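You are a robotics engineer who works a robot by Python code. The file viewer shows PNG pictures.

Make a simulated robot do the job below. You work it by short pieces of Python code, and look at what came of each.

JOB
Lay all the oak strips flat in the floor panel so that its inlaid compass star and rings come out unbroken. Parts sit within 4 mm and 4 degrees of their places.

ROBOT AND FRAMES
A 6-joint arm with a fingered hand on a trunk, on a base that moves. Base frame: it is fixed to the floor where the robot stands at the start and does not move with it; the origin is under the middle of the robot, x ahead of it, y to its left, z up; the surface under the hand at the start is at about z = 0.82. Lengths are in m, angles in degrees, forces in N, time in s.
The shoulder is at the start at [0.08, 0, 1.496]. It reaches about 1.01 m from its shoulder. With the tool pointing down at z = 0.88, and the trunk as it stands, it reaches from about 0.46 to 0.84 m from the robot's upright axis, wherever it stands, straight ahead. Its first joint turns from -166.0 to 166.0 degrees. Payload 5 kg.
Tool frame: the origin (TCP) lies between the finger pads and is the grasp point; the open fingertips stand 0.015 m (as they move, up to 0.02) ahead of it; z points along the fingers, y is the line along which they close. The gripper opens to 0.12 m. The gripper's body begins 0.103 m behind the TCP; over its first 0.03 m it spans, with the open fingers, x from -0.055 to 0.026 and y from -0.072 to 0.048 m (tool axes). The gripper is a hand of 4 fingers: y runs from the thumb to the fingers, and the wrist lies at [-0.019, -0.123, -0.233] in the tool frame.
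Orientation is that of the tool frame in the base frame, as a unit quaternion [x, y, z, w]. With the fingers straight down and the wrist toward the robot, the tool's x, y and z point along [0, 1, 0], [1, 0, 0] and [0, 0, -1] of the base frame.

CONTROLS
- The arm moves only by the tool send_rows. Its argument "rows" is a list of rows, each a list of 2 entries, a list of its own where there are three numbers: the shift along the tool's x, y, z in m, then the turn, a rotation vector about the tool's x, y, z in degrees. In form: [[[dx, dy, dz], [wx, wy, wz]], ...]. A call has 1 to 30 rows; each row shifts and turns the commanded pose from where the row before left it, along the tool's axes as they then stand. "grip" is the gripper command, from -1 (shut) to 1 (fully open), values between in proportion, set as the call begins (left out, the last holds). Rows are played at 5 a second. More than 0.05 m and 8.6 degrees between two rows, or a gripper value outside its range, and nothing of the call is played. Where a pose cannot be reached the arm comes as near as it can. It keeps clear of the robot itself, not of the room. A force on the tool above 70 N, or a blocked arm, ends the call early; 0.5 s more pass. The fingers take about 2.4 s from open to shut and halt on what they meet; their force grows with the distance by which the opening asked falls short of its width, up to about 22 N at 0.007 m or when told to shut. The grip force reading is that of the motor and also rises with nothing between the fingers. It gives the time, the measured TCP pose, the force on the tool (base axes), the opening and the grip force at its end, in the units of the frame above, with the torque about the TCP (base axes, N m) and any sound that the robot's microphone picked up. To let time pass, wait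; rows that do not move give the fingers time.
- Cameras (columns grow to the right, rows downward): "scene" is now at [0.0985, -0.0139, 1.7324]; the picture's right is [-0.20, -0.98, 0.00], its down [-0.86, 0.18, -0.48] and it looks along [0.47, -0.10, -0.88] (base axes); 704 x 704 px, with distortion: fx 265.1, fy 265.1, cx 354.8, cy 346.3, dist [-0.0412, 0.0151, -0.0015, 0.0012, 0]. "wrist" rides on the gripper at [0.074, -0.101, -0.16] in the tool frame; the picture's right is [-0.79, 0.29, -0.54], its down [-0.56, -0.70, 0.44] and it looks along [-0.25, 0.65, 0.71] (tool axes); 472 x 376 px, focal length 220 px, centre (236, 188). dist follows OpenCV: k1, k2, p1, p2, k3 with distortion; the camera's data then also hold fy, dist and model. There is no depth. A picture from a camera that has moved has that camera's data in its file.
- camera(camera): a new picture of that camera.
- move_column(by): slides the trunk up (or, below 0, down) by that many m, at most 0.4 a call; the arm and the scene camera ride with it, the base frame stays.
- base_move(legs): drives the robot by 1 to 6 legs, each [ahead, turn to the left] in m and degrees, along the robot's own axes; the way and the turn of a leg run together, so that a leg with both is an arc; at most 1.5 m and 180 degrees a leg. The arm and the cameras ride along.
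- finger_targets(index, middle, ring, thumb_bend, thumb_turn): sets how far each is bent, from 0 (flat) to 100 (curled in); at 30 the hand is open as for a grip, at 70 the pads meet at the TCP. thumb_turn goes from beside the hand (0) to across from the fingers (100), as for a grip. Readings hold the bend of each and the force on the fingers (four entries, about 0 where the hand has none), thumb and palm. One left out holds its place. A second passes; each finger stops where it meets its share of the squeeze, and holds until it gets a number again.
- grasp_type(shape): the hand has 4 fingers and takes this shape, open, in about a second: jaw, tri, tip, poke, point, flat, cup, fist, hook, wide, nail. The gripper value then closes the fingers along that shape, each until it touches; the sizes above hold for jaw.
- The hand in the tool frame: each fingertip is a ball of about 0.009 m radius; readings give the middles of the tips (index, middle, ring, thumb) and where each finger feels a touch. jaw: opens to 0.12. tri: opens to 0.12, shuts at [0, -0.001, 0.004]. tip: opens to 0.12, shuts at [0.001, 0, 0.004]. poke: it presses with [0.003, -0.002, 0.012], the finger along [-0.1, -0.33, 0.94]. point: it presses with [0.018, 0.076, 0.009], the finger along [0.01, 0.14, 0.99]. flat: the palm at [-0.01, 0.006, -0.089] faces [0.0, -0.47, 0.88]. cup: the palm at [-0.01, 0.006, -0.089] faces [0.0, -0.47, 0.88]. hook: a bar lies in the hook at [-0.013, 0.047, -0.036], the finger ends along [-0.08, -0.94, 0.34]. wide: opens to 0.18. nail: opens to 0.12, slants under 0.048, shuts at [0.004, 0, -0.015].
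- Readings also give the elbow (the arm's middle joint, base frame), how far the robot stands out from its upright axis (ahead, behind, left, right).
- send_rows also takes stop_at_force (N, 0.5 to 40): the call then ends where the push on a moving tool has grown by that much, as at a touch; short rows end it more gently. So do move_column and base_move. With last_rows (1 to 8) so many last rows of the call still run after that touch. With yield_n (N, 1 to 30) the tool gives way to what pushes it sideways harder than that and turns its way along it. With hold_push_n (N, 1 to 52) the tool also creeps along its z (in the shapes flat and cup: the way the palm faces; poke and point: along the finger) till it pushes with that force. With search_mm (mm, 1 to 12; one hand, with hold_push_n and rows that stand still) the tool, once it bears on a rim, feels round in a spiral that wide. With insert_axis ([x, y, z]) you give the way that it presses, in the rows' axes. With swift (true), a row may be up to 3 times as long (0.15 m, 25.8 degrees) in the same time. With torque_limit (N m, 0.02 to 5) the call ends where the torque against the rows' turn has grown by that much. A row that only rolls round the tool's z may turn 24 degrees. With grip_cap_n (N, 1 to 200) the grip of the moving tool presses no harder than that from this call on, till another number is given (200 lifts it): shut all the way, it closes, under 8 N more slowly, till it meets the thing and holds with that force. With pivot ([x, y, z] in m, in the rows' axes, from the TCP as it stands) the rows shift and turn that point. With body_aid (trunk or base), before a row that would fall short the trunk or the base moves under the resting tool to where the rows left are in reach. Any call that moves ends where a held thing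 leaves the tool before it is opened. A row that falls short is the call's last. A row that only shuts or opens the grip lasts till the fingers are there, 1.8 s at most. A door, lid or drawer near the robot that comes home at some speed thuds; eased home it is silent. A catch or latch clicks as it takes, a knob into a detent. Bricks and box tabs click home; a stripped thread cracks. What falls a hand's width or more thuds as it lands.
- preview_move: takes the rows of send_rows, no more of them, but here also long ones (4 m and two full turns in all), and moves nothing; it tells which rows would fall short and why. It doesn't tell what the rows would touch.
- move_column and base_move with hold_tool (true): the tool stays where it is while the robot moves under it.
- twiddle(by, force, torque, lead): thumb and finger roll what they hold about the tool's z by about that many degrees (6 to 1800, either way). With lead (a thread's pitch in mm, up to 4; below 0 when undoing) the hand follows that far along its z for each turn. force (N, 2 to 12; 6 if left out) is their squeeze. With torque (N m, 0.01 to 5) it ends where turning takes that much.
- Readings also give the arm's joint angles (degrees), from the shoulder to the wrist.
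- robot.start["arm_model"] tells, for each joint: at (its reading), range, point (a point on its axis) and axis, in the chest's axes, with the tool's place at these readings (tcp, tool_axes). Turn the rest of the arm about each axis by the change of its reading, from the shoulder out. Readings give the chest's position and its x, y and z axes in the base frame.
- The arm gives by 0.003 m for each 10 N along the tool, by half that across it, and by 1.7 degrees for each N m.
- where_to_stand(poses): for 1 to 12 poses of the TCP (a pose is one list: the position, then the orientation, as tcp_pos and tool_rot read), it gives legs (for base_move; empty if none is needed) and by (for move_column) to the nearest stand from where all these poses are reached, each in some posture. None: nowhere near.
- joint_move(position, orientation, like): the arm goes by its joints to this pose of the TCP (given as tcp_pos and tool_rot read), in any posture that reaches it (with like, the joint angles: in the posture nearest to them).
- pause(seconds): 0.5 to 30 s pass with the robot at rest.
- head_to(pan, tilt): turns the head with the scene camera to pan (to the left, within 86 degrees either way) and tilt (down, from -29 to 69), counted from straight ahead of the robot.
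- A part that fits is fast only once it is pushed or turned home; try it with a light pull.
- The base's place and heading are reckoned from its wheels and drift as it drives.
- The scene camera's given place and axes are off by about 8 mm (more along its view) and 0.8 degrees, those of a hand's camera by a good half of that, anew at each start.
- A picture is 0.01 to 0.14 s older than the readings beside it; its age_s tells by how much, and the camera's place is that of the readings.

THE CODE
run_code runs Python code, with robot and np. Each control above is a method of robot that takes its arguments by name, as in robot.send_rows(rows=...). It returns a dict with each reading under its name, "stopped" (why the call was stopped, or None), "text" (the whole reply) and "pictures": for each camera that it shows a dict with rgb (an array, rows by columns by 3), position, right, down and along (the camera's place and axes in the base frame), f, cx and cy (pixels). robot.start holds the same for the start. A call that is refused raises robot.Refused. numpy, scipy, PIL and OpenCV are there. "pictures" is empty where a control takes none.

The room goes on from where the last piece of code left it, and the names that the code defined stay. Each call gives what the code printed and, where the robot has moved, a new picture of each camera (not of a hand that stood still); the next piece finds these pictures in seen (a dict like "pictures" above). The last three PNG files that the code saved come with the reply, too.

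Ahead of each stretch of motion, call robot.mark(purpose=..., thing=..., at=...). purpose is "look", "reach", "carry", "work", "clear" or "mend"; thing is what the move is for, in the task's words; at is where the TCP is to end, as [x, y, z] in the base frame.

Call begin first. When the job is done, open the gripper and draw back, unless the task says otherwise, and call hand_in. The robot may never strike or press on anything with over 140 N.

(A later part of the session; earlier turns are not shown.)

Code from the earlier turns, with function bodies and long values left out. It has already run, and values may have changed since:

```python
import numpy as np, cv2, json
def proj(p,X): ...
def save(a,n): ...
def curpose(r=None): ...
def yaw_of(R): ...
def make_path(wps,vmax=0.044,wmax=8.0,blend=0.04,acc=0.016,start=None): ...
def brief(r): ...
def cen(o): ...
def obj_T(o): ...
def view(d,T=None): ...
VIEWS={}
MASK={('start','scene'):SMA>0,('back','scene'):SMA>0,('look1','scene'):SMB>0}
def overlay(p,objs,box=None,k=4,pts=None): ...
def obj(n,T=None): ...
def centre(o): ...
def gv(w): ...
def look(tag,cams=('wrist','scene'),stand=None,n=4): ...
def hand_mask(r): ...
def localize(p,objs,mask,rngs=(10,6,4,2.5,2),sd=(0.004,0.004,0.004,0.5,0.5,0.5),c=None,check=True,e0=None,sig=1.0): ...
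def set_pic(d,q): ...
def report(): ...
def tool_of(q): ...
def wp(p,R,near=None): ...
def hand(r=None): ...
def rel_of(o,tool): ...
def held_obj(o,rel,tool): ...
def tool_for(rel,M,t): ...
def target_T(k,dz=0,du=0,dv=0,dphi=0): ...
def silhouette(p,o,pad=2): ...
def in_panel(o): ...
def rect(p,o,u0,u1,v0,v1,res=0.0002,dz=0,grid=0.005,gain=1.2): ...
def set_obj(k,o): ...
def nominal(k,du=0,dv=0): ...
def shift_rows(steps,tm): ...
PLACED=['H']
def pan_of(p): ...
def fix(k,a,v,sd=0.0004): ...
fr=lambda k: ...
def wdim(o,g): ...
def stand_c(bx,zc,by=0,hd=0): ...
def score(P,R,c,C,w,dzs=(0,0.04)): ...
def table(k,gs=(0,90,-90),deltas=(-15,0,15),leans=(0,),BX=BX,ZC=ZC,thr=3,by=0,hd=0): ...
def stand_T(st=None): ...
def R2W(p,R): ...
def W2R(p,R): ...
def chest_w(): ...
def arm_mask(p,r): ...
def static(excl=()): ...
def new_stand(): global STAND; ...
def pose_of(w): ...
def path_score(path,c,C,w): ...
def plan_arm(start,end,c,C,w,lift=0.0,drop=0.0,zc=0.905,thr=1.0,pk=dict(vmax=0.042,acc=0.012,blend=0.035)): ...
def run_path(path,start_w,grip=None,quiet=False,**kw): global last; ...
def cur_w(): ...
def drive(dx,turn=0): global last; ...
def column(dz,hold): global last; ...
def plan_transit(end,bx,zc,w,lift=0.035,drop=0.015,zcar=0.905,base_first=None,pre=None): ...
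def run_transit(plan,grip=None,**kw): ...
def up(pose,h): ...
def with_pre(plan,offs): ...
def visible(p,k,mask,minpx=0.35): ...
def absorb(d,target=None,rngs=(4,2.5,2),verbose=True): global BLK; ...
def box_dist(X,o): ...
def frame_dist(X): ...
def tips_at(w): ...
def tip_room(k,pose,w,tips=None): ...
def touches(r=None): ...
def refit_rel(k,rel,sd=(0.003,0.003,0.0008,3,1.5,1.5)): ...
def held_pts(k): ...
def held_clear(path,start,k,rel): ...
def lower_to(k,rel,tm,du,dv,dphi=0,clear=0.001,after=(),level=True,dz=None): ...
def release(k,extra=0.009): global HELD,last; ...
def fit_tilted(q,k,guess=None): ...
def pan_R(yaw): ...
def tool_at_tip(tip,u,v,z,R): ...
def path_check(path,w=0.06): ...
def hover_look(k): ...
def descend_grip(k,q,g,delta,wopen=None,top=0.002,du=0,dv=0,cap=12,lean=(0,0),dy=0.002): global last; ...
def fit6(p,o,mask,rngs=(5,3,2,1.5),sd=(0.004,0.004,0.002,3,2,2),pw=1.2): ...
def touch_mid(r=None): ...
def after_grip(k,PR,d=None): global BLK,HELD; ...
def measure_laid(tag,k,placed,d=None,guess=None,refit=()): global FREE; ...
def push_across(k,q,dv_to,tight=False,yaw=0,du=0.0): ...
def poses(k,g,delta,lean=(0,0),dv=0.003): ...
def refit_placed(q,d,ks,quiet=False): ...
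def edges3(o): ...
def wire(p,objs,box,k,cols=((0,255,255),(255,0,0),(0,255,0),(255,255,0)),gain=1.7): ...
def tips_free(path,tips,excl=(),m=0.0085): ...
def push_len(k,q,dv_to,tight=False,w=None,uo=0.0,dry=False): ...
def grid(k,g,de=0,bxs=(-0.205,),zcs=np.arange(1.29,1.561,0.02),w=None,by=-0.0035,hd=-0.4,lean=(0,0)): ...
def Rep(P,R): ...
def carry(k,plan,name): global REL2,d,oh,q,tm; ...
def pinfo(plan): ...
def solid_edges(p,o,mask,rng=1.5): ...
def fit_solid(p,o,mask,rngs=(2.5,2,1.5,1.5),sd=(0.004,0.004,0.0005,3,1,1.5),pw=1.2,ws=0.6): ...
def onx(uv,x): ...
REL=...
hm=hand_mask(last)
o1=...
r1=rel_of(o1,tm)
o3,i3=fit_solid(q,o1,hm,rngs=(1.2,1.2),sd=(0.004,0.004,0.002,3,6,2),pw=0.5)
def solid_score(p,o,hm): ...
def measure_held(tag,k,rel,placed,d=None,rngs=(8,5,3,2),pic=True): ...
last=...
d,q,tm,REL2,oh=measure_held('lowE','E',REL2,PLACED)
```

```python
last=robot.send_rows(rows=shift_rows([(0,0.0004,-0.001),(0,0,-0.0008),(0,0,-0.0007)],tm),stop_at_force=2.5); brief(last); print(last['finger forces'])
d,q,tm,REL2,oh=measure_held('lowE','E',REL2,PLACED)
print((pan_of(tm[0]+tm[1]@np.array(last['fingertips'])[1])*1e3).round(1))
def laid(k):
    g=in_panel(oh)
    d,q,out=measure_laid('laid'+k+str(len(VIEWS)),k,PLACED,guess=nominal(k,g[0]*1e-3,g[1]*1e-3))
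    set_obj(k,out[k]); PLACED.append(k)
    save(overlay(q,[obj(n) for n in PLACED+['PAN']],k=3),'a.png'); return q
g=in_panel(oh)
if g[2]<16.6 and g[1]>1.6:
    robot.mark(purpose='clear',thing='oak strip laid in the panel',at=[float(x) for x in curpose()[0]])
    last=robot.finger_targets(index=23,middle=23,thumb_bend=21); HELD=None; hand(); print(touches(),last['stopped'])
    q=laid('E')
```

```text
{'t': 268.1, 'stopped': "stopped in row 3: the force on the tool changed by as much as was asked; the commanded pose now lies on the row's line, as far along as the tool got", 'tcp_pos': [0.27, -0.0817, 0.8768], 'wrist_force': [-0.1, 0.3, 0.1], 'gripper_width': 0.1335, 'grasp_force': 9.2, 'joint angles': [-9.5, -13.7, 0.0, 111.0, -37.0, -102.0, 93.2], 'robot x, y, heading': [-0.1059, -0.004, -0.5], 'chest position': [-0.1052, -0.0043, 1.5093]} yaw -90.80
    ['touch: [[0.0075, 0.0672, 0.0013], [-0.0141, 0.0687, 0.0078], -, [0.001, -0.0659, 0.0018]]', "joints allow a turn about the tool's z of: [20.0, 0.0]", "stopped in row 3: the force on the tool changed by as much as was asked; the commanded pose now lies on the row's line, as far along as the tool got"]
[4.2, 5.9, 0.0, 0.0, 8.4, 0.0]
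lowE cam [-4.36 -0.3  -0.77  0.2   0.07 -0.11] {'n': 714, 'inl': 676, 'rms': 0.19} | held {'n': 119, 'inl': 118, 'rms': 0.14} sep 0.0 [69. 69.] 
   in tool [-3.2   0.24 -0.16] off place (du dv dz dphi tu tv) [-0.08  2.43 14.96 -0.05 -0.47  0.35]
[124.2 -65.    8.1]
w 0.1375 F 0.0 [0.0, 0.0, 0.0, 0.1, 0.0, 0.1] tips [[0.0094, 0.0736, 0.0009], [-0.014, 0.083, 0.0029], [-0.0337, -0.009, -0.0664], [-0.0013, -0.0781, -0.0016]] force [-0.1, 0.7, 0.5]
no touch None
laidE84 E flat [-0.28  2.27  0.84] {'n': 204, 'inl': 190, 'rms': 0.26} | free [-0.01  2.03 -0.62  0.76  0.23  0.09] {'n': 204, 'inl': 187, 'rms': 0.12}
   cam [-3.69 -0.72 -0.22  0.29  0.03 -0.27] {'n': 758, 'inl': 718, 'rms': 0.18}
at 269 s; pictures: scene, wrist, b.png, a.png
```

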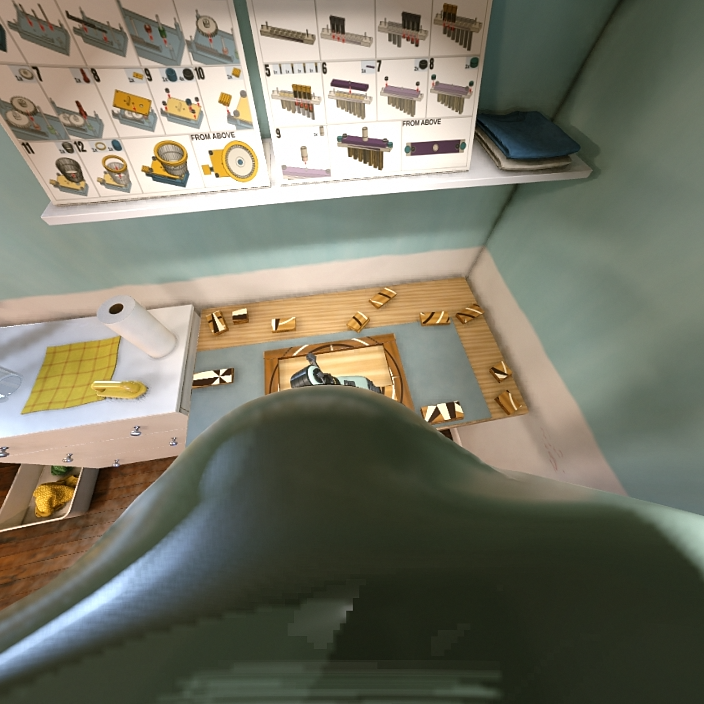

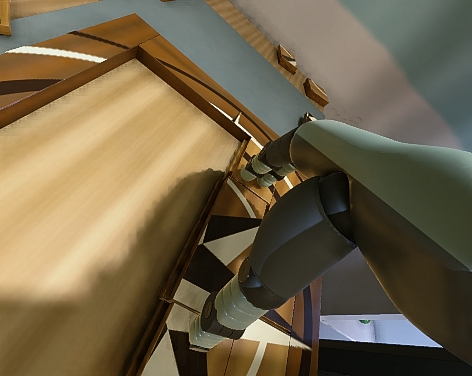

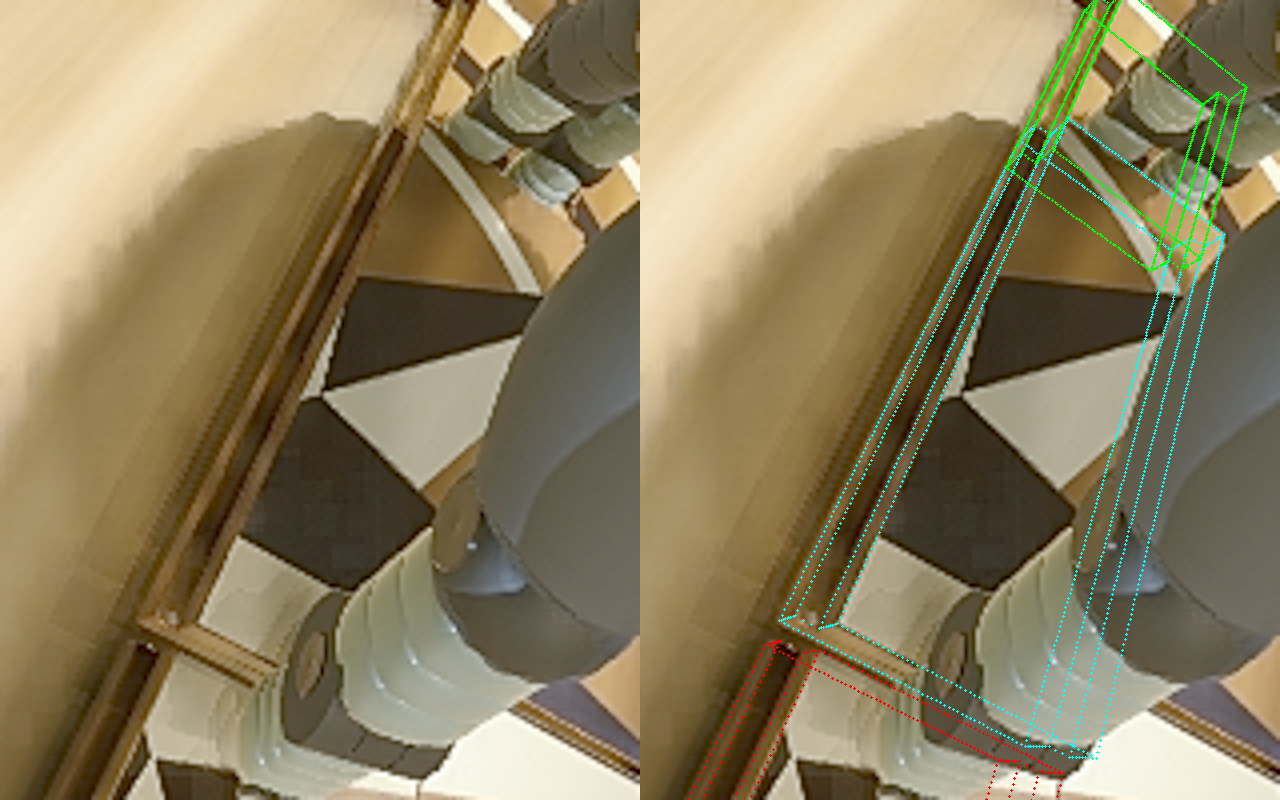

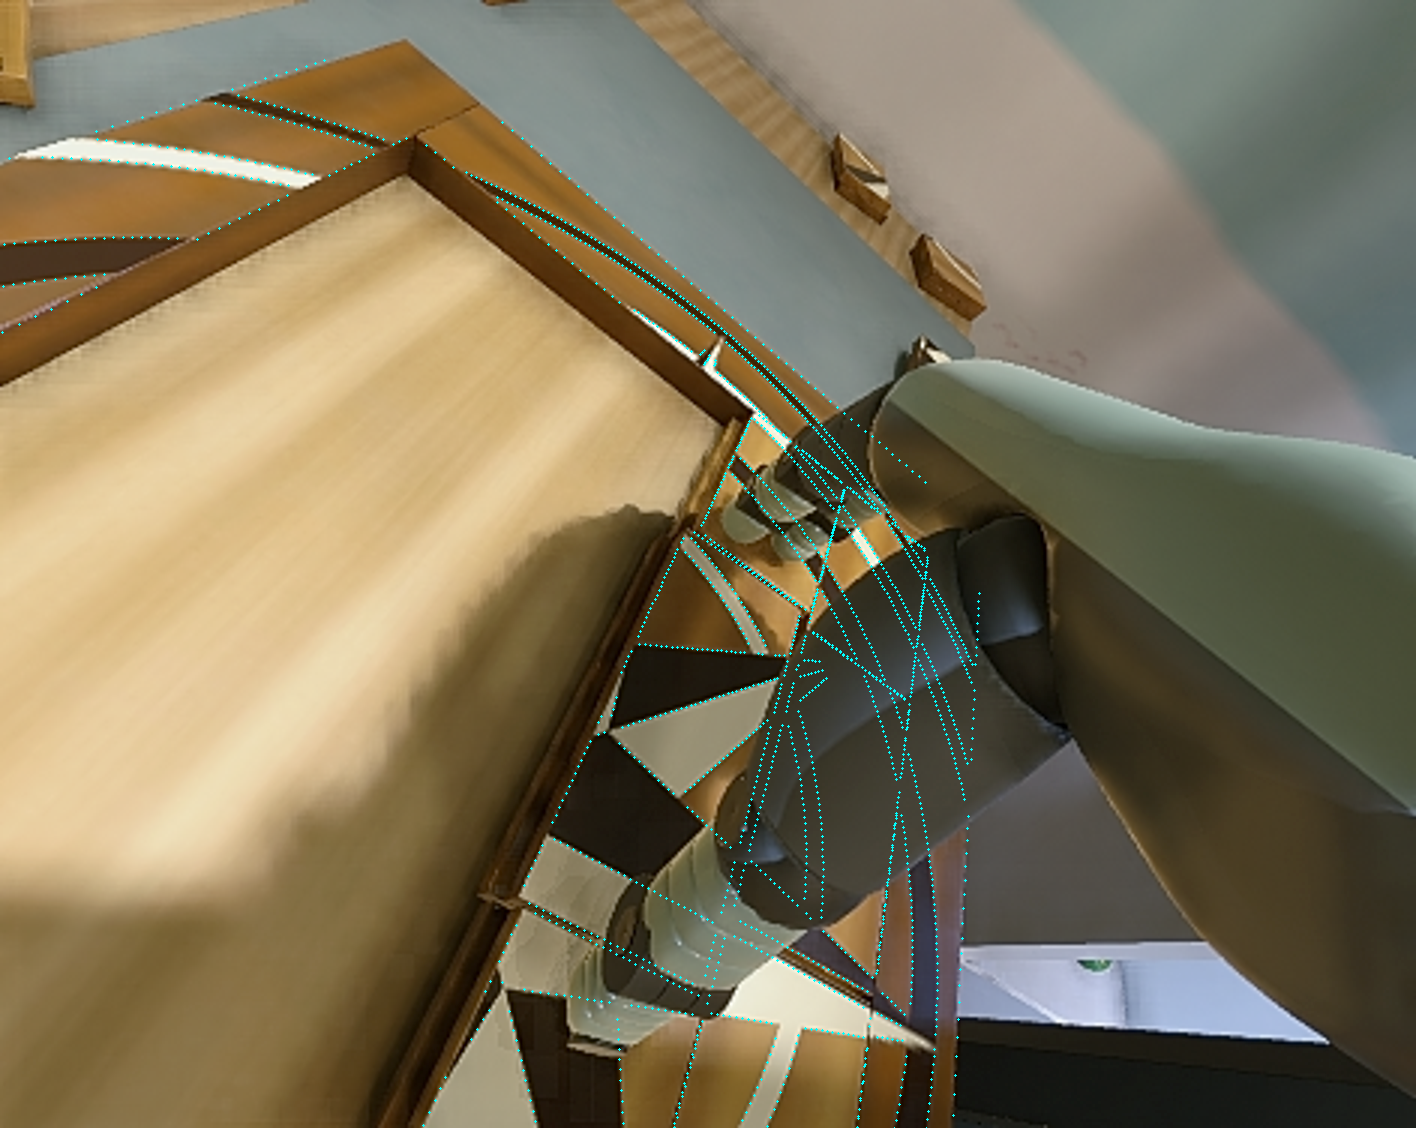

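```python
def push_len(k,q,dv_to,tight=False,w=None,uo=0.0,dry=False):
    tm=tool_of(q); o=obj(k); g=in_panel(o); y=yaw_of(tm[1]); yaw=90 if y>0 else -90; j=0 if yaw>0 else 1
    tips=np.array(last['fingertips'])[[0,1,3]] if w is None else tips_at(w); tip=tips[j].copy(); R=pan_R(yaw)
    zb=0.001; rr=0.0074; u=cen(o)[0]+g[0]*1e-3+uo; ve=o['v1']+g[1]*1e-3
    B_=tool_at_tip(tip,u,ve+rr+0.006,zb+0.001,R); A_=(np.r_[B_[0][:2],tm[0][2]+0.004],R)
    p1=make_path([wp(tm[0]+[0,0,0.005],tm[1],y),wp(*A_,y),wp(*B_,y)],start=tm,vmax=0.02,acc=0.007,blend=0.006)
    C_=tool_at_tip(tip,u,o['v1']+dv_to+rr-(0.0015 if tight else 0),zb,R)
    print('tips free',tips_free(p1,tips),tips_free([C_],tips,(k,)),'arm',path_check(p1+[C_],w or last['gripper_width']))
    if dry: return
    robot.mark(purpose='work',thing='oak strip: push it home',at=Rep(*C_))
    run_path(p1,tm,grip=gv(w) if w else None,quiet=True); hand()
    d,q,out=measure_laid('bef'+k,k,PLACED,guess=obj(k)); t2=tool_of(q); tip=np.array(last['fingertips'])[j]
    C_=tool_at_tip(tip,u,o['v1']+dv_to+rr-(0.0015 if tight else 0),zb,R); st=((t2[0]+B_[0])/2,R)
    run_path(make_path([wp(*C_,y)],start=st,vmax=0.003,acc=0.003),st,stop_at_force=3); print(touches(),last['finger forces'])
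    d,q,out=measure_laid('push'+k,k,PLACED,guess=nominal(k,g[0]*1e-3,dv_to)); set_obj(k,out[k]); t2=tool_of(q)
    print('tip',(pan_of(t2[0]+t2[1]@np.array(last['fingertips'])[j])*1e3).round(1),'-> edge offset %.1f'%((pan_of(t2[0]+t2[1]@np.array(last['fingertips'])[j])[1]-0.007-o['v1'])*1e3))
    save(rect(q,obj('PAN'),max(-0.22,u-0.11),min(0.22,u+0.11),o['v0']-0.02,o['v1']+0.025,res=0.00016,grid=0.005,gain=1.8),'a.png'); return q
q=push_len('E',q,-0.0014,True,w=0.085)
```

```text
tips free [4.1 5.1 5.  4.9 8.1 5.5 4.5] [6.6] arm 4.9
w 0.0837 F 0.1 [0.0, 0.0, 0.0, 0.1, 0.0, 0.1] tips [[0.0098, 0.0518, 0.0057], [-0.0116, 0.0524, 0.0053], [-0.0337, -0.009, -0.0664], [-0.0002, -0.0532, 0.0029]] force [-0.1, -0.2, 0.8]
befE E flat [-0.28  2.27  0.84] {'n': 0, 'rms': 9} | free [-0.28  2.27  0.    0.84  0.    0.  ] {'n': 0, 'rms': 9, 'inl': 0}
   cam [-3.61 -0.65  0.7   0.16 -0.01  0.01] {'n': 1042, 'inl': 979, 'rms': 0.23}
{'t': 272.6, 'stopped': None, 'tcp_pos': [0.3094, -0.0325, 0.8664], 'wrist_force': [1.1, 1.1, 0.0], 'gripper_width': 0.0836, 'grasp_force': 0.0, 'joint angles': [-17.6, -6.9, 0.0, 103.2, -36.9, -105.7, 100.6], 'robot x, y, heading': [-0.1059, -0.004, -0.5], 'chest position': [-0.105, -0.0044, 1.5093]} yaw -90.80
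    ['touch: [-, [-0.0187, 0.05, 0.0074], -, -]', "joints allow a turn about the tool's z of: [10.0, -30.0]"]
touch: [-, [-0.0187, 0.05, 0.0074], -, -] [0.0, 1.6, 0.1, 0.0, 0.0, 0.0]
pushE E flat [ 0.63 -0.91  1.66] {'n': 13, 'inl': 13, 'rms': 0.15} | free [ 0.7  -0.82 -0.06  1.85  0.07  0.12] {'n': 12, 'inl': 12, 'rms': 0.17}
   cam [-3.85  0.48 -0.49  0.09 -0.09 -0.01] {'n': 918, 'inl': 844, 'rms': 0.22}
tip [ 49.3 -23.3   1.4] -> edge offset -1.4
at 273 s; pictures: scene, wrist, a.png
```

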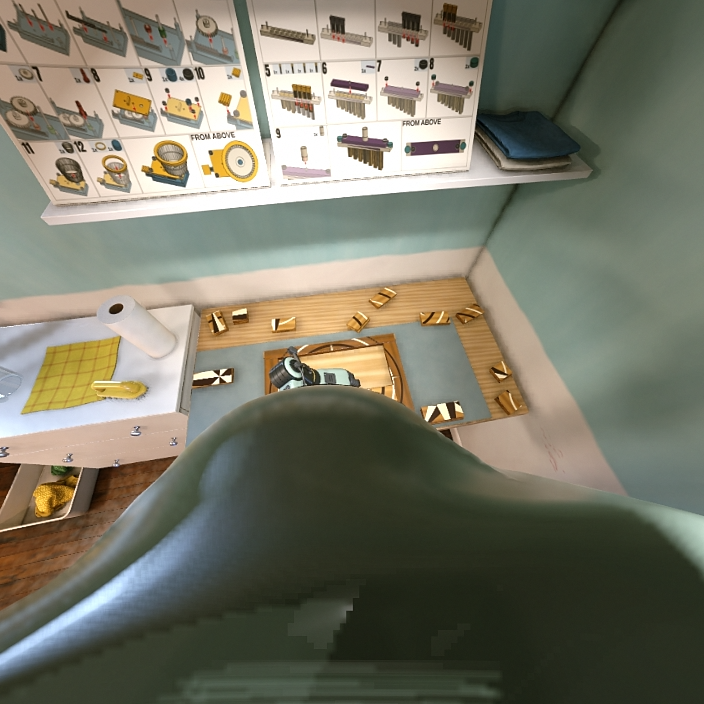

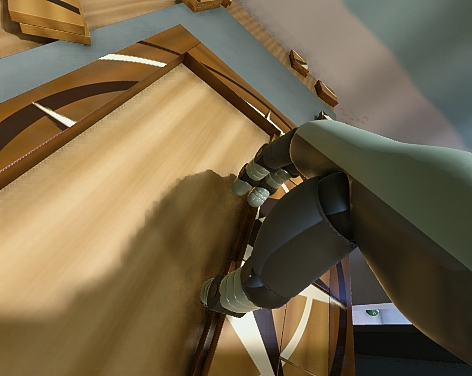

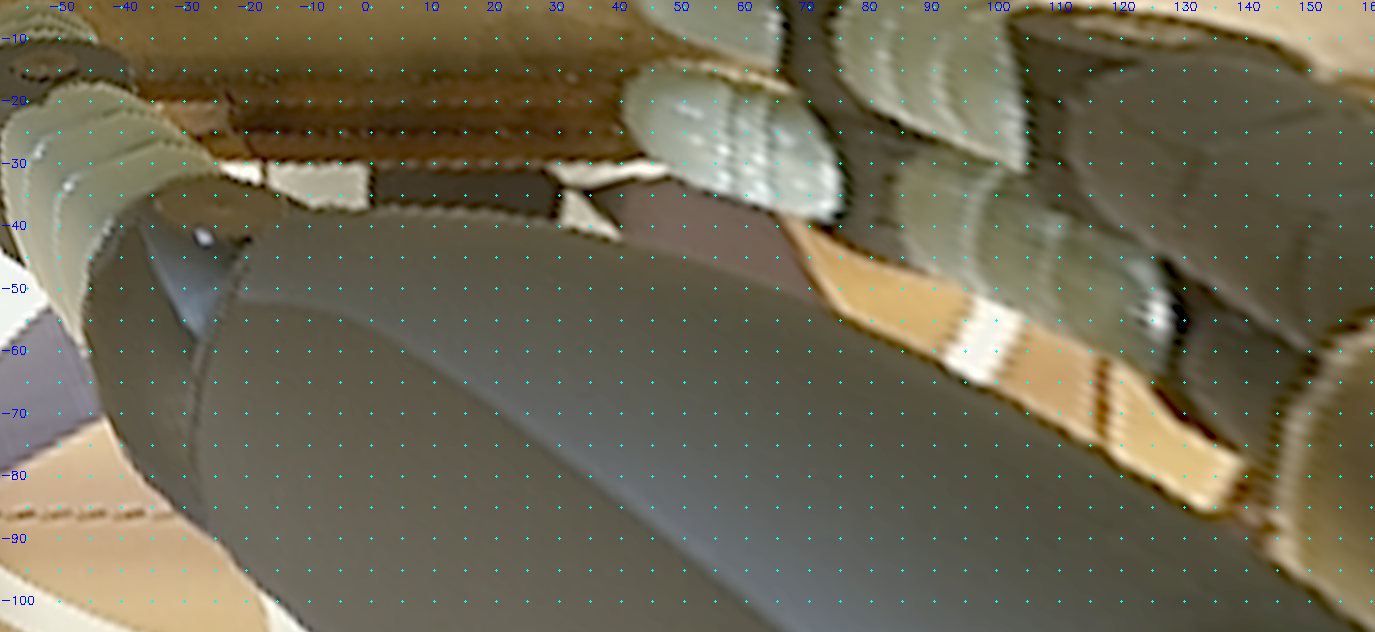

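```python
set_obj('E',nominal('E',-0.0005,-0.0012))
for k in 'ADBI': print(k,centre(obj(k)).round(3),np.round([obj(k)[a] for a in('u0','u1','v0','v1')],4)); table(k,deltas=(-10,0,10),BX=np.array([-0.205,-0.17,-0.135,-0.1,-0.07,-0.04,-0.015,0.01]))
```

```text
A [0.692 0.413 0.84 ] [-0.1997 -0.0962 -0.0281  0.0281]
A g  90 d -10 l  0 pick ........ ........ ......## .....### ....#### ...##### ...##### | place ######.. ######.. ######.. #######. ........ ........ ........
A g  90 d   0 l  0 pick ........ .......# ......## .....### ....#### ...##### ...##### | place #######. #######. #######. #....... ........ ........ ........
A g  90 d  10 l  0 pick ........ .......# ......## .....### ....#### ...##### ...##### | place ######## ######## ##...... ........ ........ ........ ........
D [0.438 0.406 0.852] [-0.0951  0.0433 -0.028   0.028 ]
D g   0 d -10 l  0 pick .####### ######## ######## ######## ######## #####... ##...... | place ##...... ##...... ##...... ###..... ###..... ##...... ........
D g   0 d   0 l  0 pick .####### ######## ######## ######## ######## ####.... #....... | place ##...... ##...... ##...... ###..... ###..... ##...... ........
D g   0 d  10 l  0 pick ######## ######## ######## ######## ######## ###..... #....... | place ##...... ##...... ##...... ###..... ###..... ###..... ........
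D g  90 d -10 l  0 pick ..###### .####### ######## ######## ######## #####... ##...... | place #######. #######. ###..... ........ ........ ........ ........
D g  90 d   0 l  0 pick ...##### .####### ######## ######## ######## #####... ###..... | place ######## ###..... ........ ........ ........ ........ ........
B [0.712 0.317 0.84 ] [ 0.0445  0.1034 -0.028   0.0281]
B g  90 d  10 l  0 pick ........ ........ ........ ........ ........ ........ .......# | place ##...... ........ ........ ........ ........ ........ ........
B g -90 d -10 l  0 pick ........ ........ ........ .......# ......## .....### .....### | place ######.. ######.. ........ ........ ........ ........ ........
I [0.181 0.297 0.851] [ 0.1046  0.1996 -0.0282  0.028 ]
I g   0 d -10 l  0 pick ######## ######## ######.. ####.... #....... ........ ........ | place ####.... ####.... ####.... #####... ######.. ####.... #.......
I g   0 d   0 l  0 pick ######## ######## ######## ######.. ###..... ........ ........ | place #####... #####... #####... #####... ######.. ####.... ........
I g   0 d  10 l  0 pick ###..... ###..... ###..... #####... #####... ##...... ........ | place #####... #####... #####... ######.. ######.. ###..... ........
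I g  90 d -10 l  0 pick ###..... ###..... ###..... ###..... ####.... ####.... ........ | place ####.... ##...... ........ ........ ........ ........ ........
I g  90 d   0 l  0 pick ####.... ####.... ####.... ####.... #####... ...#.... ........ | place ###..... ........ ........ ........ ........ ........ ........
I g  90 d  10 l  0 pick #####... #####... #####... #####... ######.. ........ ........ | place ##...... ........ ........ ........ ........ ........ ........
at 273 s; pictures: none, as the robot has not moved
```

```python
grid('I',0,0,(-0.105,))
pk,pl_=poses('I',0,0)
plan,sc,how=plan_transit(up(pk,0.04),None,None,0.08,lift=0.035,drop=0.0); print(sc,how,pinfo(plan)); assert sc>2
robot.mark(purpose='reach',thing='oak strip (middle row, right end)',at=Rep(*pk))
run_transit(with_pre(plan,[(0.003,0,0.001)]),grip=gv(0.078))
q=hover_look('I'); print(tip_room('I',poses('I',0,0)[0],0.078))
```

```text
I 0 0 yaws -1 -1    zc    1.29    1.31    1.33    1.35    1.37    1.39    1.41    1.43    1.45    1.47    1.49    1.51    1.53    1.55
        bx -0.105        -7/  3  -4/  7  -1/ 11   2/ 13   5/ 15   8/ 17  11/ 15  11/ 13  10/ 12   9/ 11   9/ 10   9/ 10   9/ 10   9/ 10
2.177634173743307 (0, 0, 0.5) [('arm', 16)]
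{'t': 276.2, 'stopped': None, 'tcp_pos': [0.1811, 0.2965, 0.8935], 'wrist_force': [0.5, 0.0, -0.4], 'gripper_width': 0.0787, 'grasp_force': 0.1, 'joint angles': [-74.4, -11.6, 0.0, 112.1, -35.9, -90.0, 72.3], 'robot x, y, heading': [-0.1059, -0.004, -0.5], 'chest position': [-0.1051, -0.0042, 1.5093]} yaw -1.70
    ["joints allow a turn about the tool's z of: [40.0, -160.0]"]
cam [-1.8 -1.8 -0.5] {'D': (295, 0.24, [-0.0, -0.1, -0.0]), 'I': (195, 0.18, [0.0, -0.0, -0.0]), 'PAN': (282, 0.19, '')}
('I',) x=0.1810 y=0.2938 phi=-1.1986 u0=0.1046 u1=0.1996 v0=-0.0282 v1=0.0280 dz=-0.0001 tu=-0.0017 tv=0.0097
{'I': [6.2, 6.2, 11.4]}
at 276 s; pictures: scene, wrist, a.png
```

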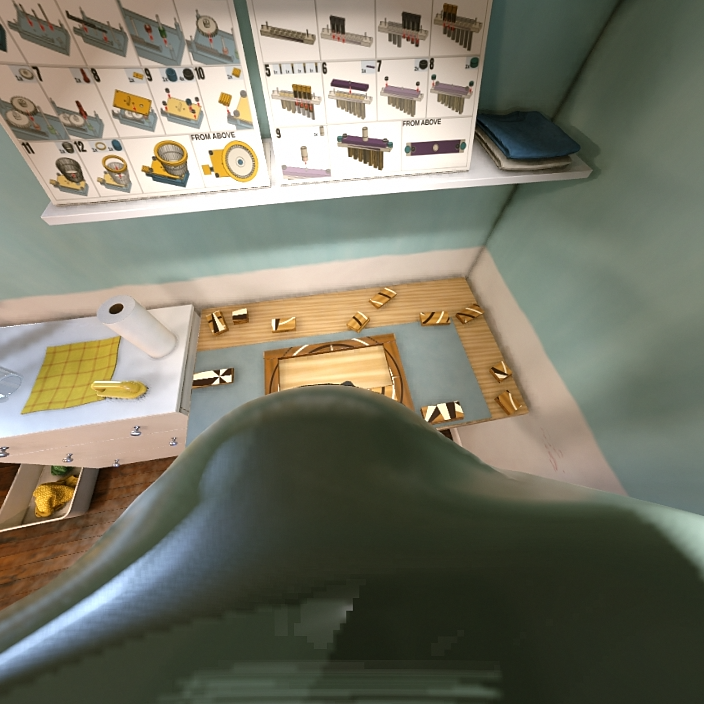

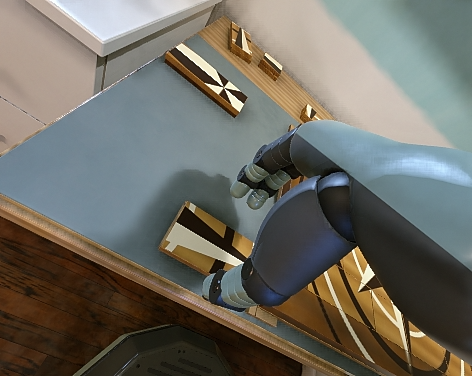

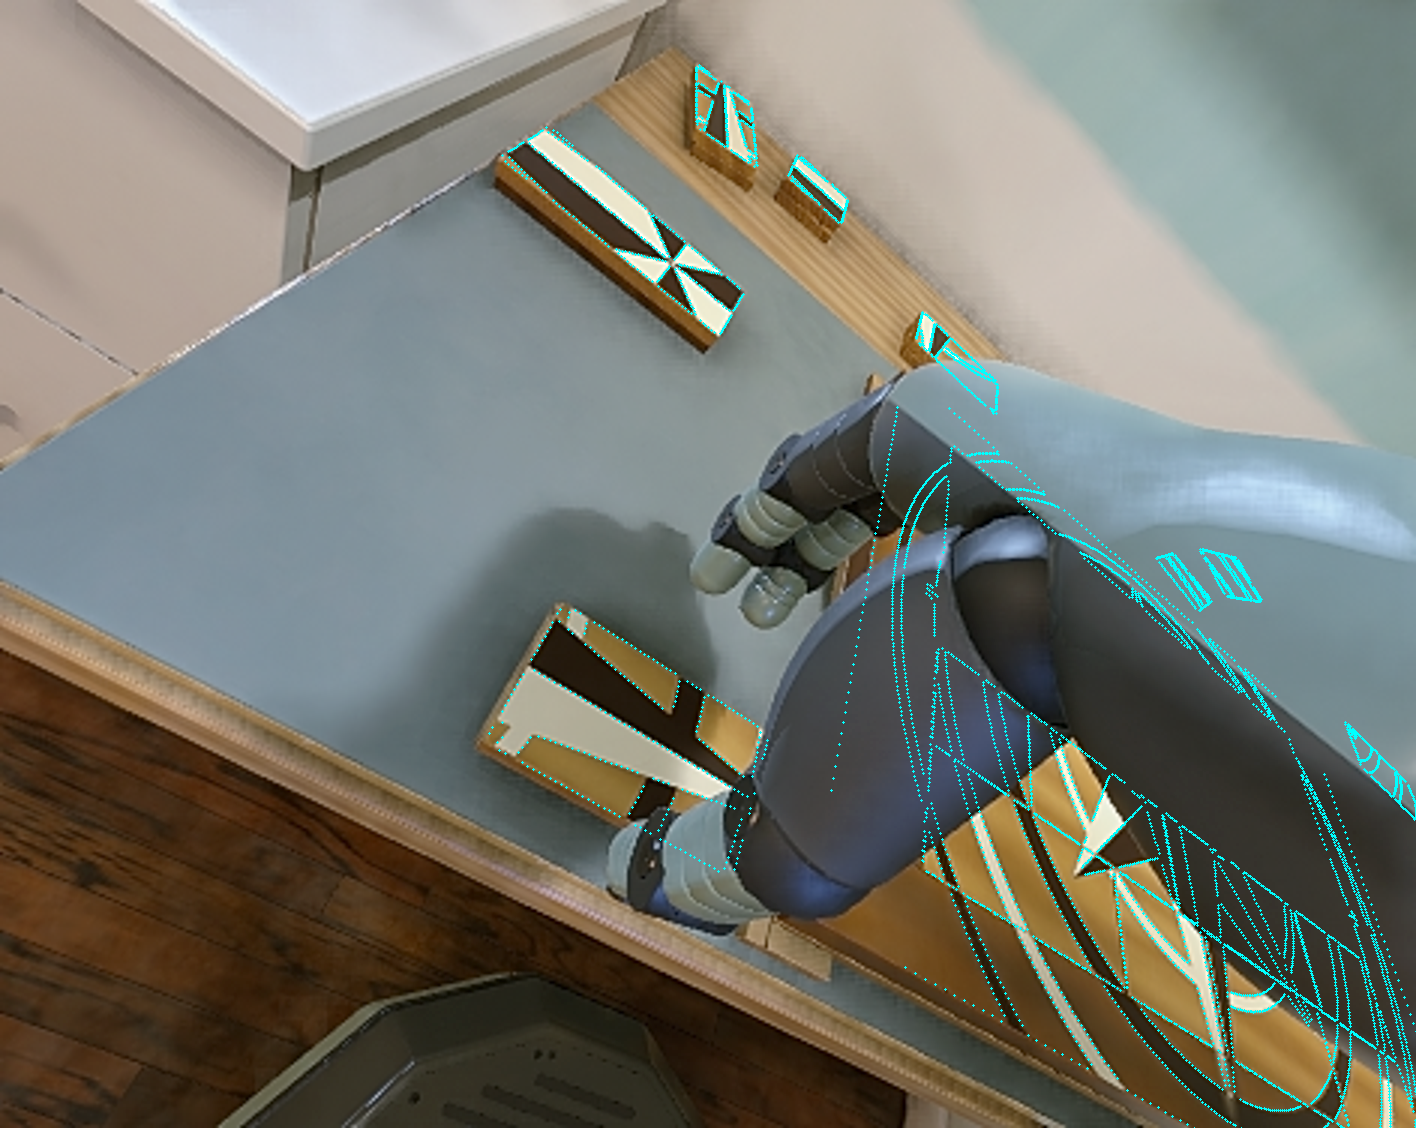

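```python
PR=descend_grip('I',q,0,0); REL=after_grip('I',PR)
end=tool_for(REL,*target_T('I',0.029,-0.003,0.002))
plan,sc,how=plan_transit(end,None,None,0.06,lift=0.055,drop=0.008); print(sc,how,len(plan[0][1]),held_clear(plan[0][1],plan[0][2],'I',REL))
print(np.array([np.r_[p,yaw_of(R)] for p,R in plan[0][1]]).round(3))
```

```text
w 0.0502 F 11.9 [3.3, 4.8, 0.0, 0.1, 8.4, 0.0] tips [[0.0108, 0.0334, 0.0051], [-0.0108, 0.0326, 0.0051], [-0.033, -0.0084, -0.0683], [0.0003, -0.0393, 0.0036]] force [-0.8, 0.2, 2.4]
touch: [[0.011, 0.0256, 0.0051], [-0.0087, 0.0288, 0.0104], -, [0.0002, -0.0309, 0.0044]]
arm error [ 0.5 -0.6  0.2] {'n': 532, 'inl': 515, 'rms': 0.23} | strip moved [-0.6 -0.1 -0. ] -0.2 [-0.  0.] {'n': 128, 'inl': 126, 'rms': 0.21} in tool [ 0.46 -3.12  2.27]
1.2049713601561152 (0.15, 0.04, 0.05) 19 [29. 29. 27. 32. 37. 42. 46. 51. 56. 60. 72. 75. 68. 56. 45. 33. 25. 17. 12.]
[[ 0.186  0.298  0.863 -1.093]
 [ 0.186  0.298  0.881 -1.093]
 [ 0.195  0.29   0.907 -1.093]
 [ 0.222  0.263  0.917 -1.092]
 [ 0.251  0.235  0.921 -1.091]
 [ 0.28   0.208  0.926 -1.09 ]
 [ 0.309  0.18   0.93  -1.089]
 [ 0.338  0.153  0.935 -1.088]
 [ 0.367  0.125  0.94  -1.087]
 [ 0.392  0.094  0.943 -1.083]
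 [ 0.392  0.055  0.939 -1.068]
 [ 0.381  0.016  0.933 -1.049]
 [ 0.371 -0.022  0.927 -1.03 ]
 [ 0.36  -0.06   0.92  -1.01 ]
 [ 0.349 -0.098  0.914 -0.991]
 [ 0.338 -0.137  0.907 -0.972]
 [ 0.33  -0.164  0.902 -0.958]
 [ 0.326 -0.18   0.897 -0.951]
 [ 0.326 -0.181  0.892 -0.95 ]]
at 280 s; pictures: scene, wrist, a.png
```

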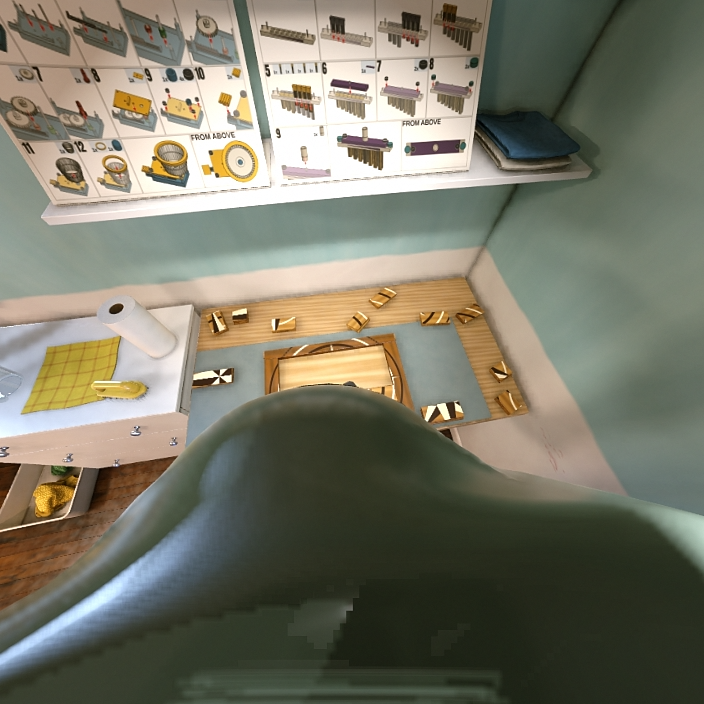

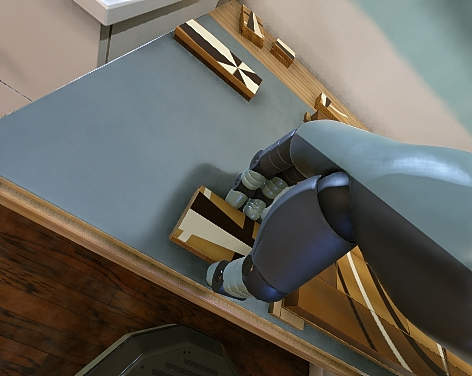

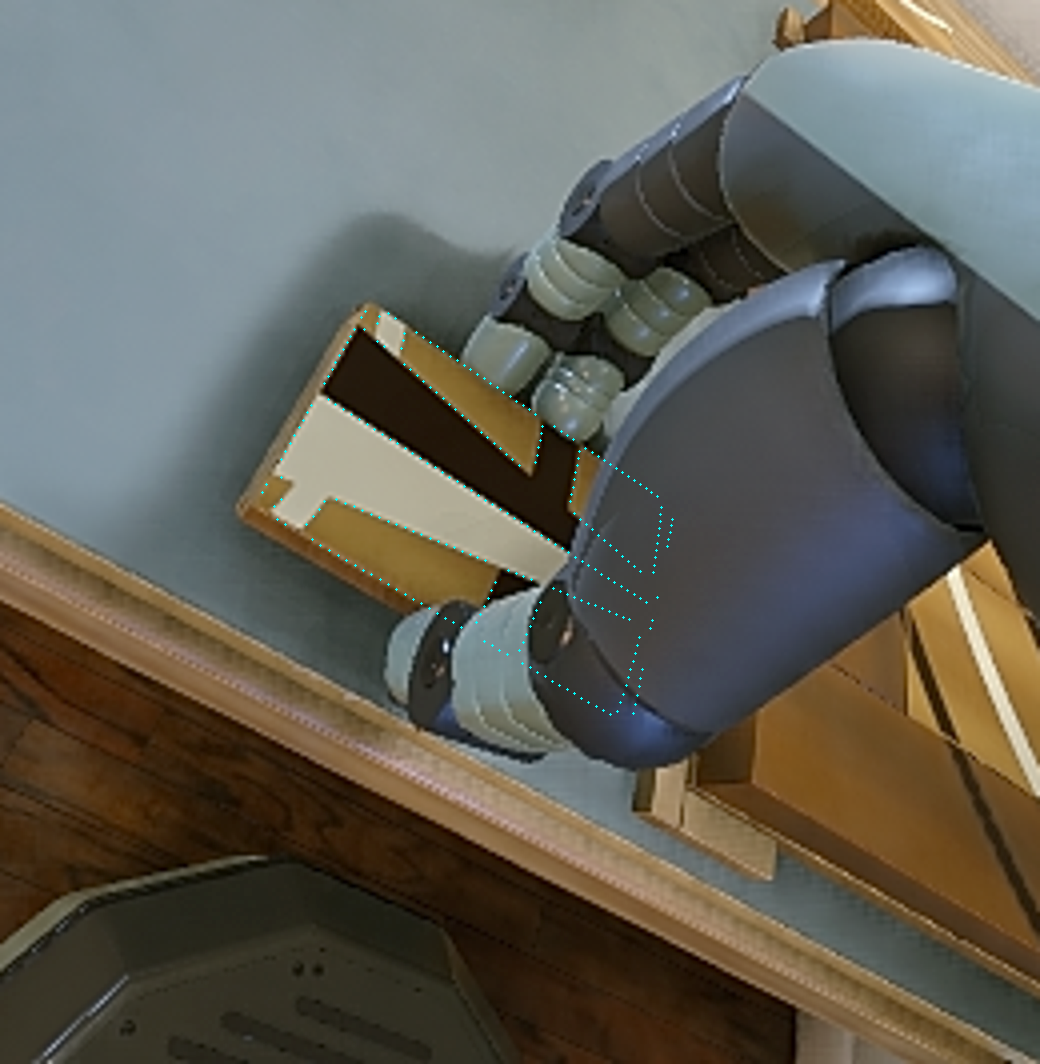

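```python
def arc_plan(end,vias,w,lift=0.055,drop=0.008):
    st=cur_w(); c,C=chest_w(); y0=yaw_of(st[1])
    W=[wp(st[0]+[0,0,lift],st[1],y0)]+[(np.array(v[:3],float),v[3]) for v in vias]
    yl=W[-1][1]; W+=([wp(end[0]+[0,0,drop],end[1],yl)] if drop else [])+[wp(*end,yl)]
    path=make_path(W,start=st,vmax=0.042,acc=0.012,blend=0.05); return [('arm',path,st)],path_score(path,c,C,w)
plan,scs=arc_plan(end,[(0.33,0.21,0.91,-1),(0.41,0.06,0.91,-1),(0.40,-0.07,0.908,-1)],0.06); print(scs.round(0),held_clear(plan[0][1],plan[0][2],'I',REL))
if scs.min()>3: carry('I',plan,'oak strip (middle row, right end)')
```

```text
[ 9.  9.  9.  7.  7.  9. 10.  9. 10. 11. 12. 12. 12. 12. 11. 10. 10. 10. 10.] [29. 29. 27. 29. 29. 29. 29. 29. 29. 29. 45. 42. 43. 46. 55. 41. 27. 17. 12.]
{'t': 284.4, 'stopped': None, 'tcp_pos': [0.3239, -0.1813, 0.8917], 'wrist_force': [-0.4, -0.6, -0.8], 'gripper_width': 0.0492, 'grasp_force': 11.7, 'joint angles': [40.3, -11.5, 0.0, 111.6, 23.8, -71.8, -41.2], 'robot x, y, heading': [-0.1059, -0.004, -0.5], 'chest position': [-0.1049, -0.0044, 1.5093]} yaw -1.30
    ['touch: [[0.0114, 0.0262, 0.0053], [-0.0085, 0.0284, 0.0095], -, [0.0006, -0.031, 0.0041]]', "joints allow a turn about the tool's z of: [120.0, -80.0]"]
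hovI cam [-2.79 -1.36 -0.37  0.05 -0.17 -0.18] {'n': 992, 'inl': 917, 'rms': 0.3} | held {'n': 127, 'inl': 127, 'rms': 0.25} sep 0.1 [71. 72.] 
   in tool [ 0.4  -2.51  2.28] off place (du dv dz dphi tu tv) [-3.21  2.37 26.72  0.06 -0.37  0.17]
    H [ 1.07 -0.7   0.05] -> [ 1.42 -0.62 -0.18] {'n': 96, 'inl': 93, 'rms': 0.16}
    C [ 0.3 -1.2  0. ] -> [ 0.48 -1.1  -0.04] {'n': 176, 'inl': 155, 'rms': 0.33}
at 284 s; pictures: scene, wrist, b.png, a.png
```

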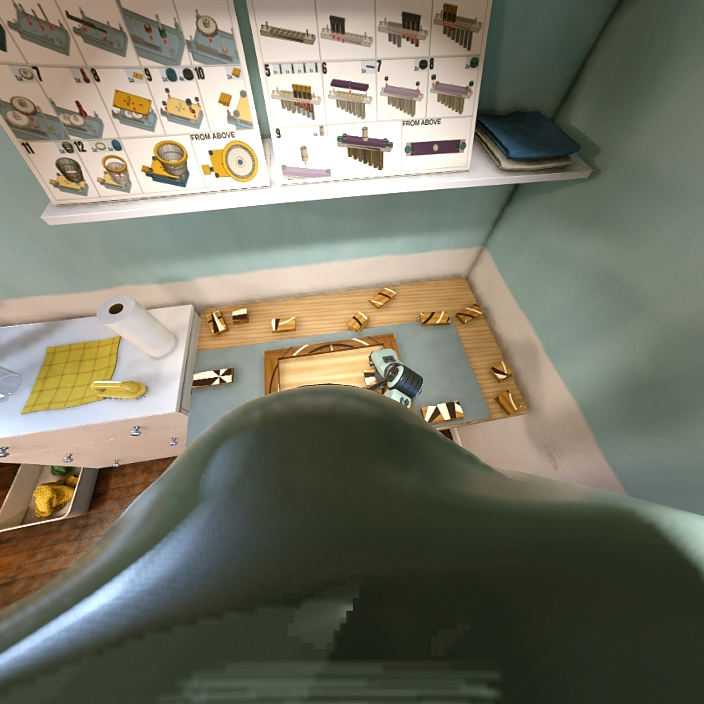

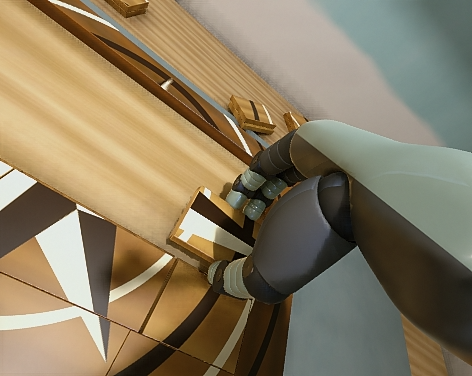

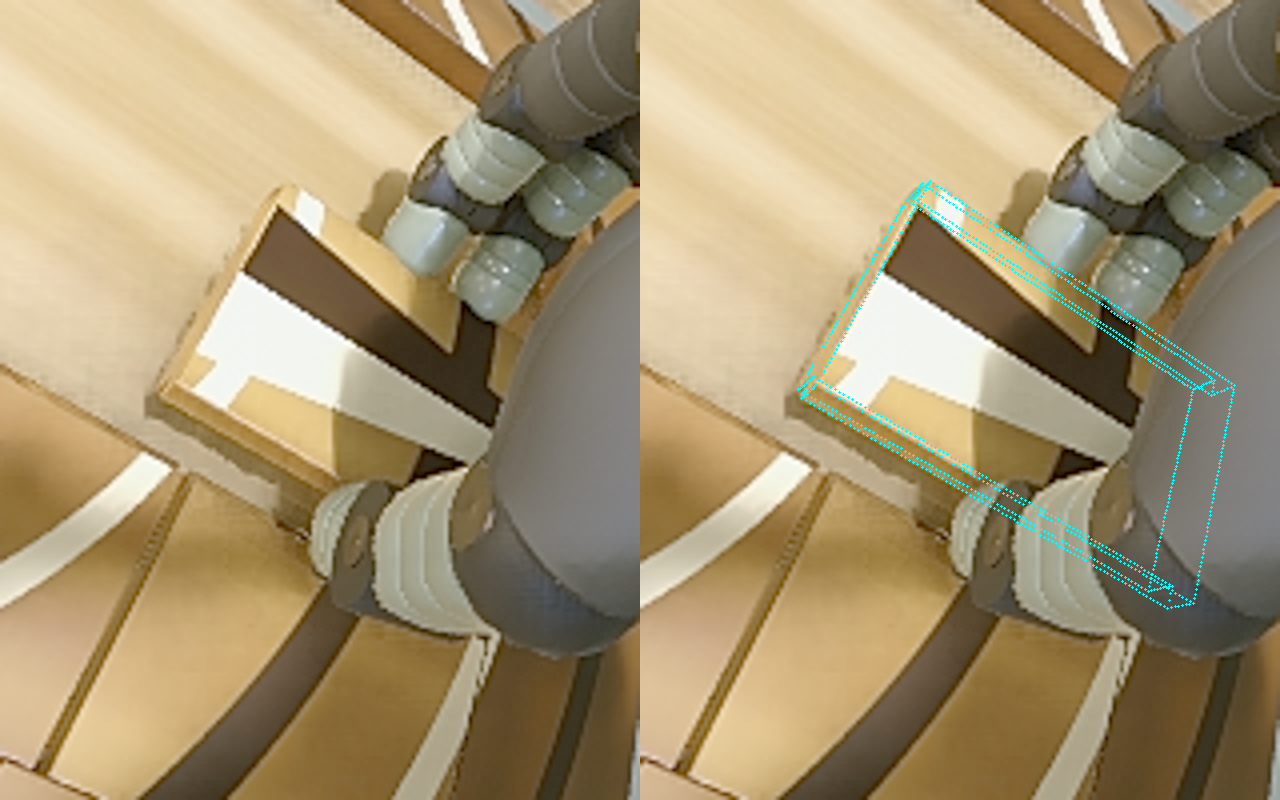

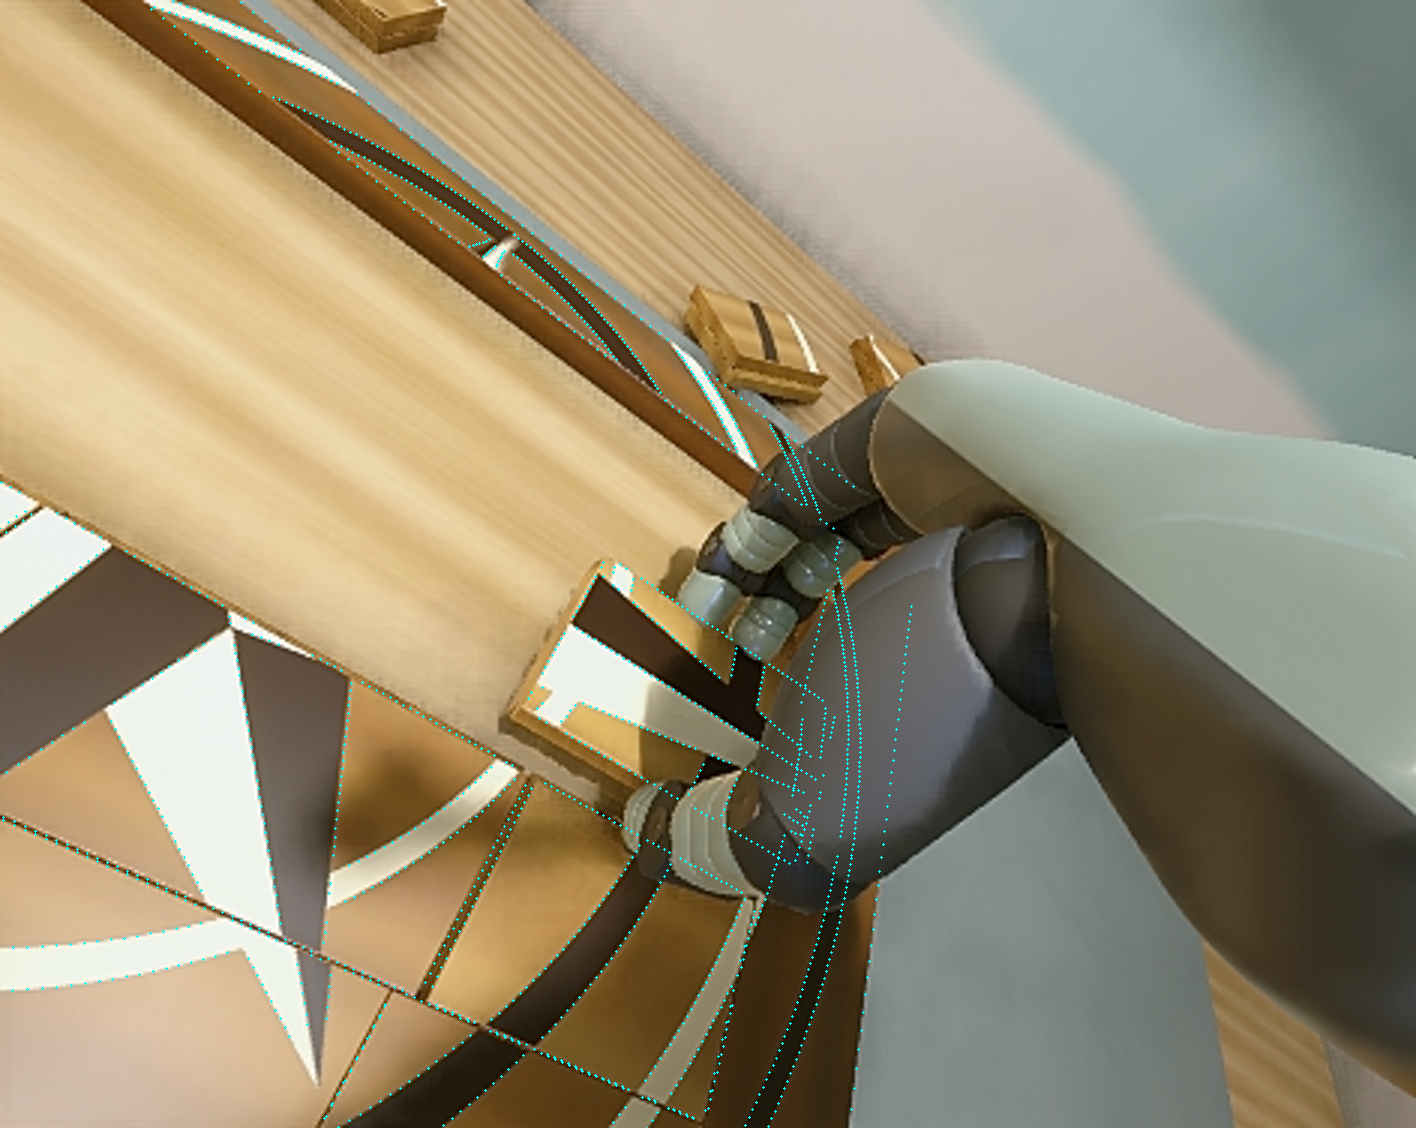

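```python
lower_to('I',REL2,tm,-0.0022,0.0018,after=[(0.0015,0,0),(0.0012,0,0),(0.001,0,0),(0.001,0,0),(0.0008,0,0)],level=False)
d,q,tm,REL2,oh=measure_held('lowI','I',REL2,PLACED,pic=False)
g=in_panel(oh)
if g[0]>-0.3 and g[1]>0.8 and g[2]<15.8: q=release('I')
```

```text
{'t': 286.6, 'stopped': "stopped in row 8: the force on the tool changed by as much as was asked; the commanded pose now lies on the row's line, as far along as the tool got", 'tcp_pos': [0.3203, -0.1867, 0.8767], 'wrist_force': [0.2, 1.2, -0.9], 'gripper_width': 0.0492, 'grasp_force': 12.3, 'joint angles': [41.1, -11.3, 0.0, 109.1, 24.5, -70.0, -43.1], 'robot x, y, heading': [-0.1059, -0.004, -0.5], 'chest position': [-0.105, -0.0042, 1.5093]} yaw -1.30
    ['touch: [[0.0104, 0.0258, 0.005], [-0.0081, 0.028, 0.0105], -, [0.0012, -0.0312, 0.0036]]', "joints allow a turn about the tool's z of: [130.0, -80.0]", "stopped in row 8: the force on the tool changed by as much as was asked; the commanded pose now lies on the row's line, as far along as the tool got"]
aim dz 13.5 touch: [[0.0104, 0.0258, 0.005], [-0.0081, 0.028, 0.0105], -, [0.0012, -0.0312, 0.0036]] [6.1, 6.4, 0.0, 0.0, 12.6, 0.0]
lowI cam [-2.34 -1.86 -0.92  0.05 -0.1  -0.23] {'n': 938, 'inl': 858, 'rms': 0.26} | held {'n': 127, 'inl': 126, 'rms': 0.22} sep 0.0 [70. 71.] 
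   in tool [ 0.8  -2.52  2.31] off place (du dv dz dphi tu tv) [ 1.26  0.7  12.65 -0.04 -0.77  0.1 ]
at 287 s; pictures: scene, wrist
```

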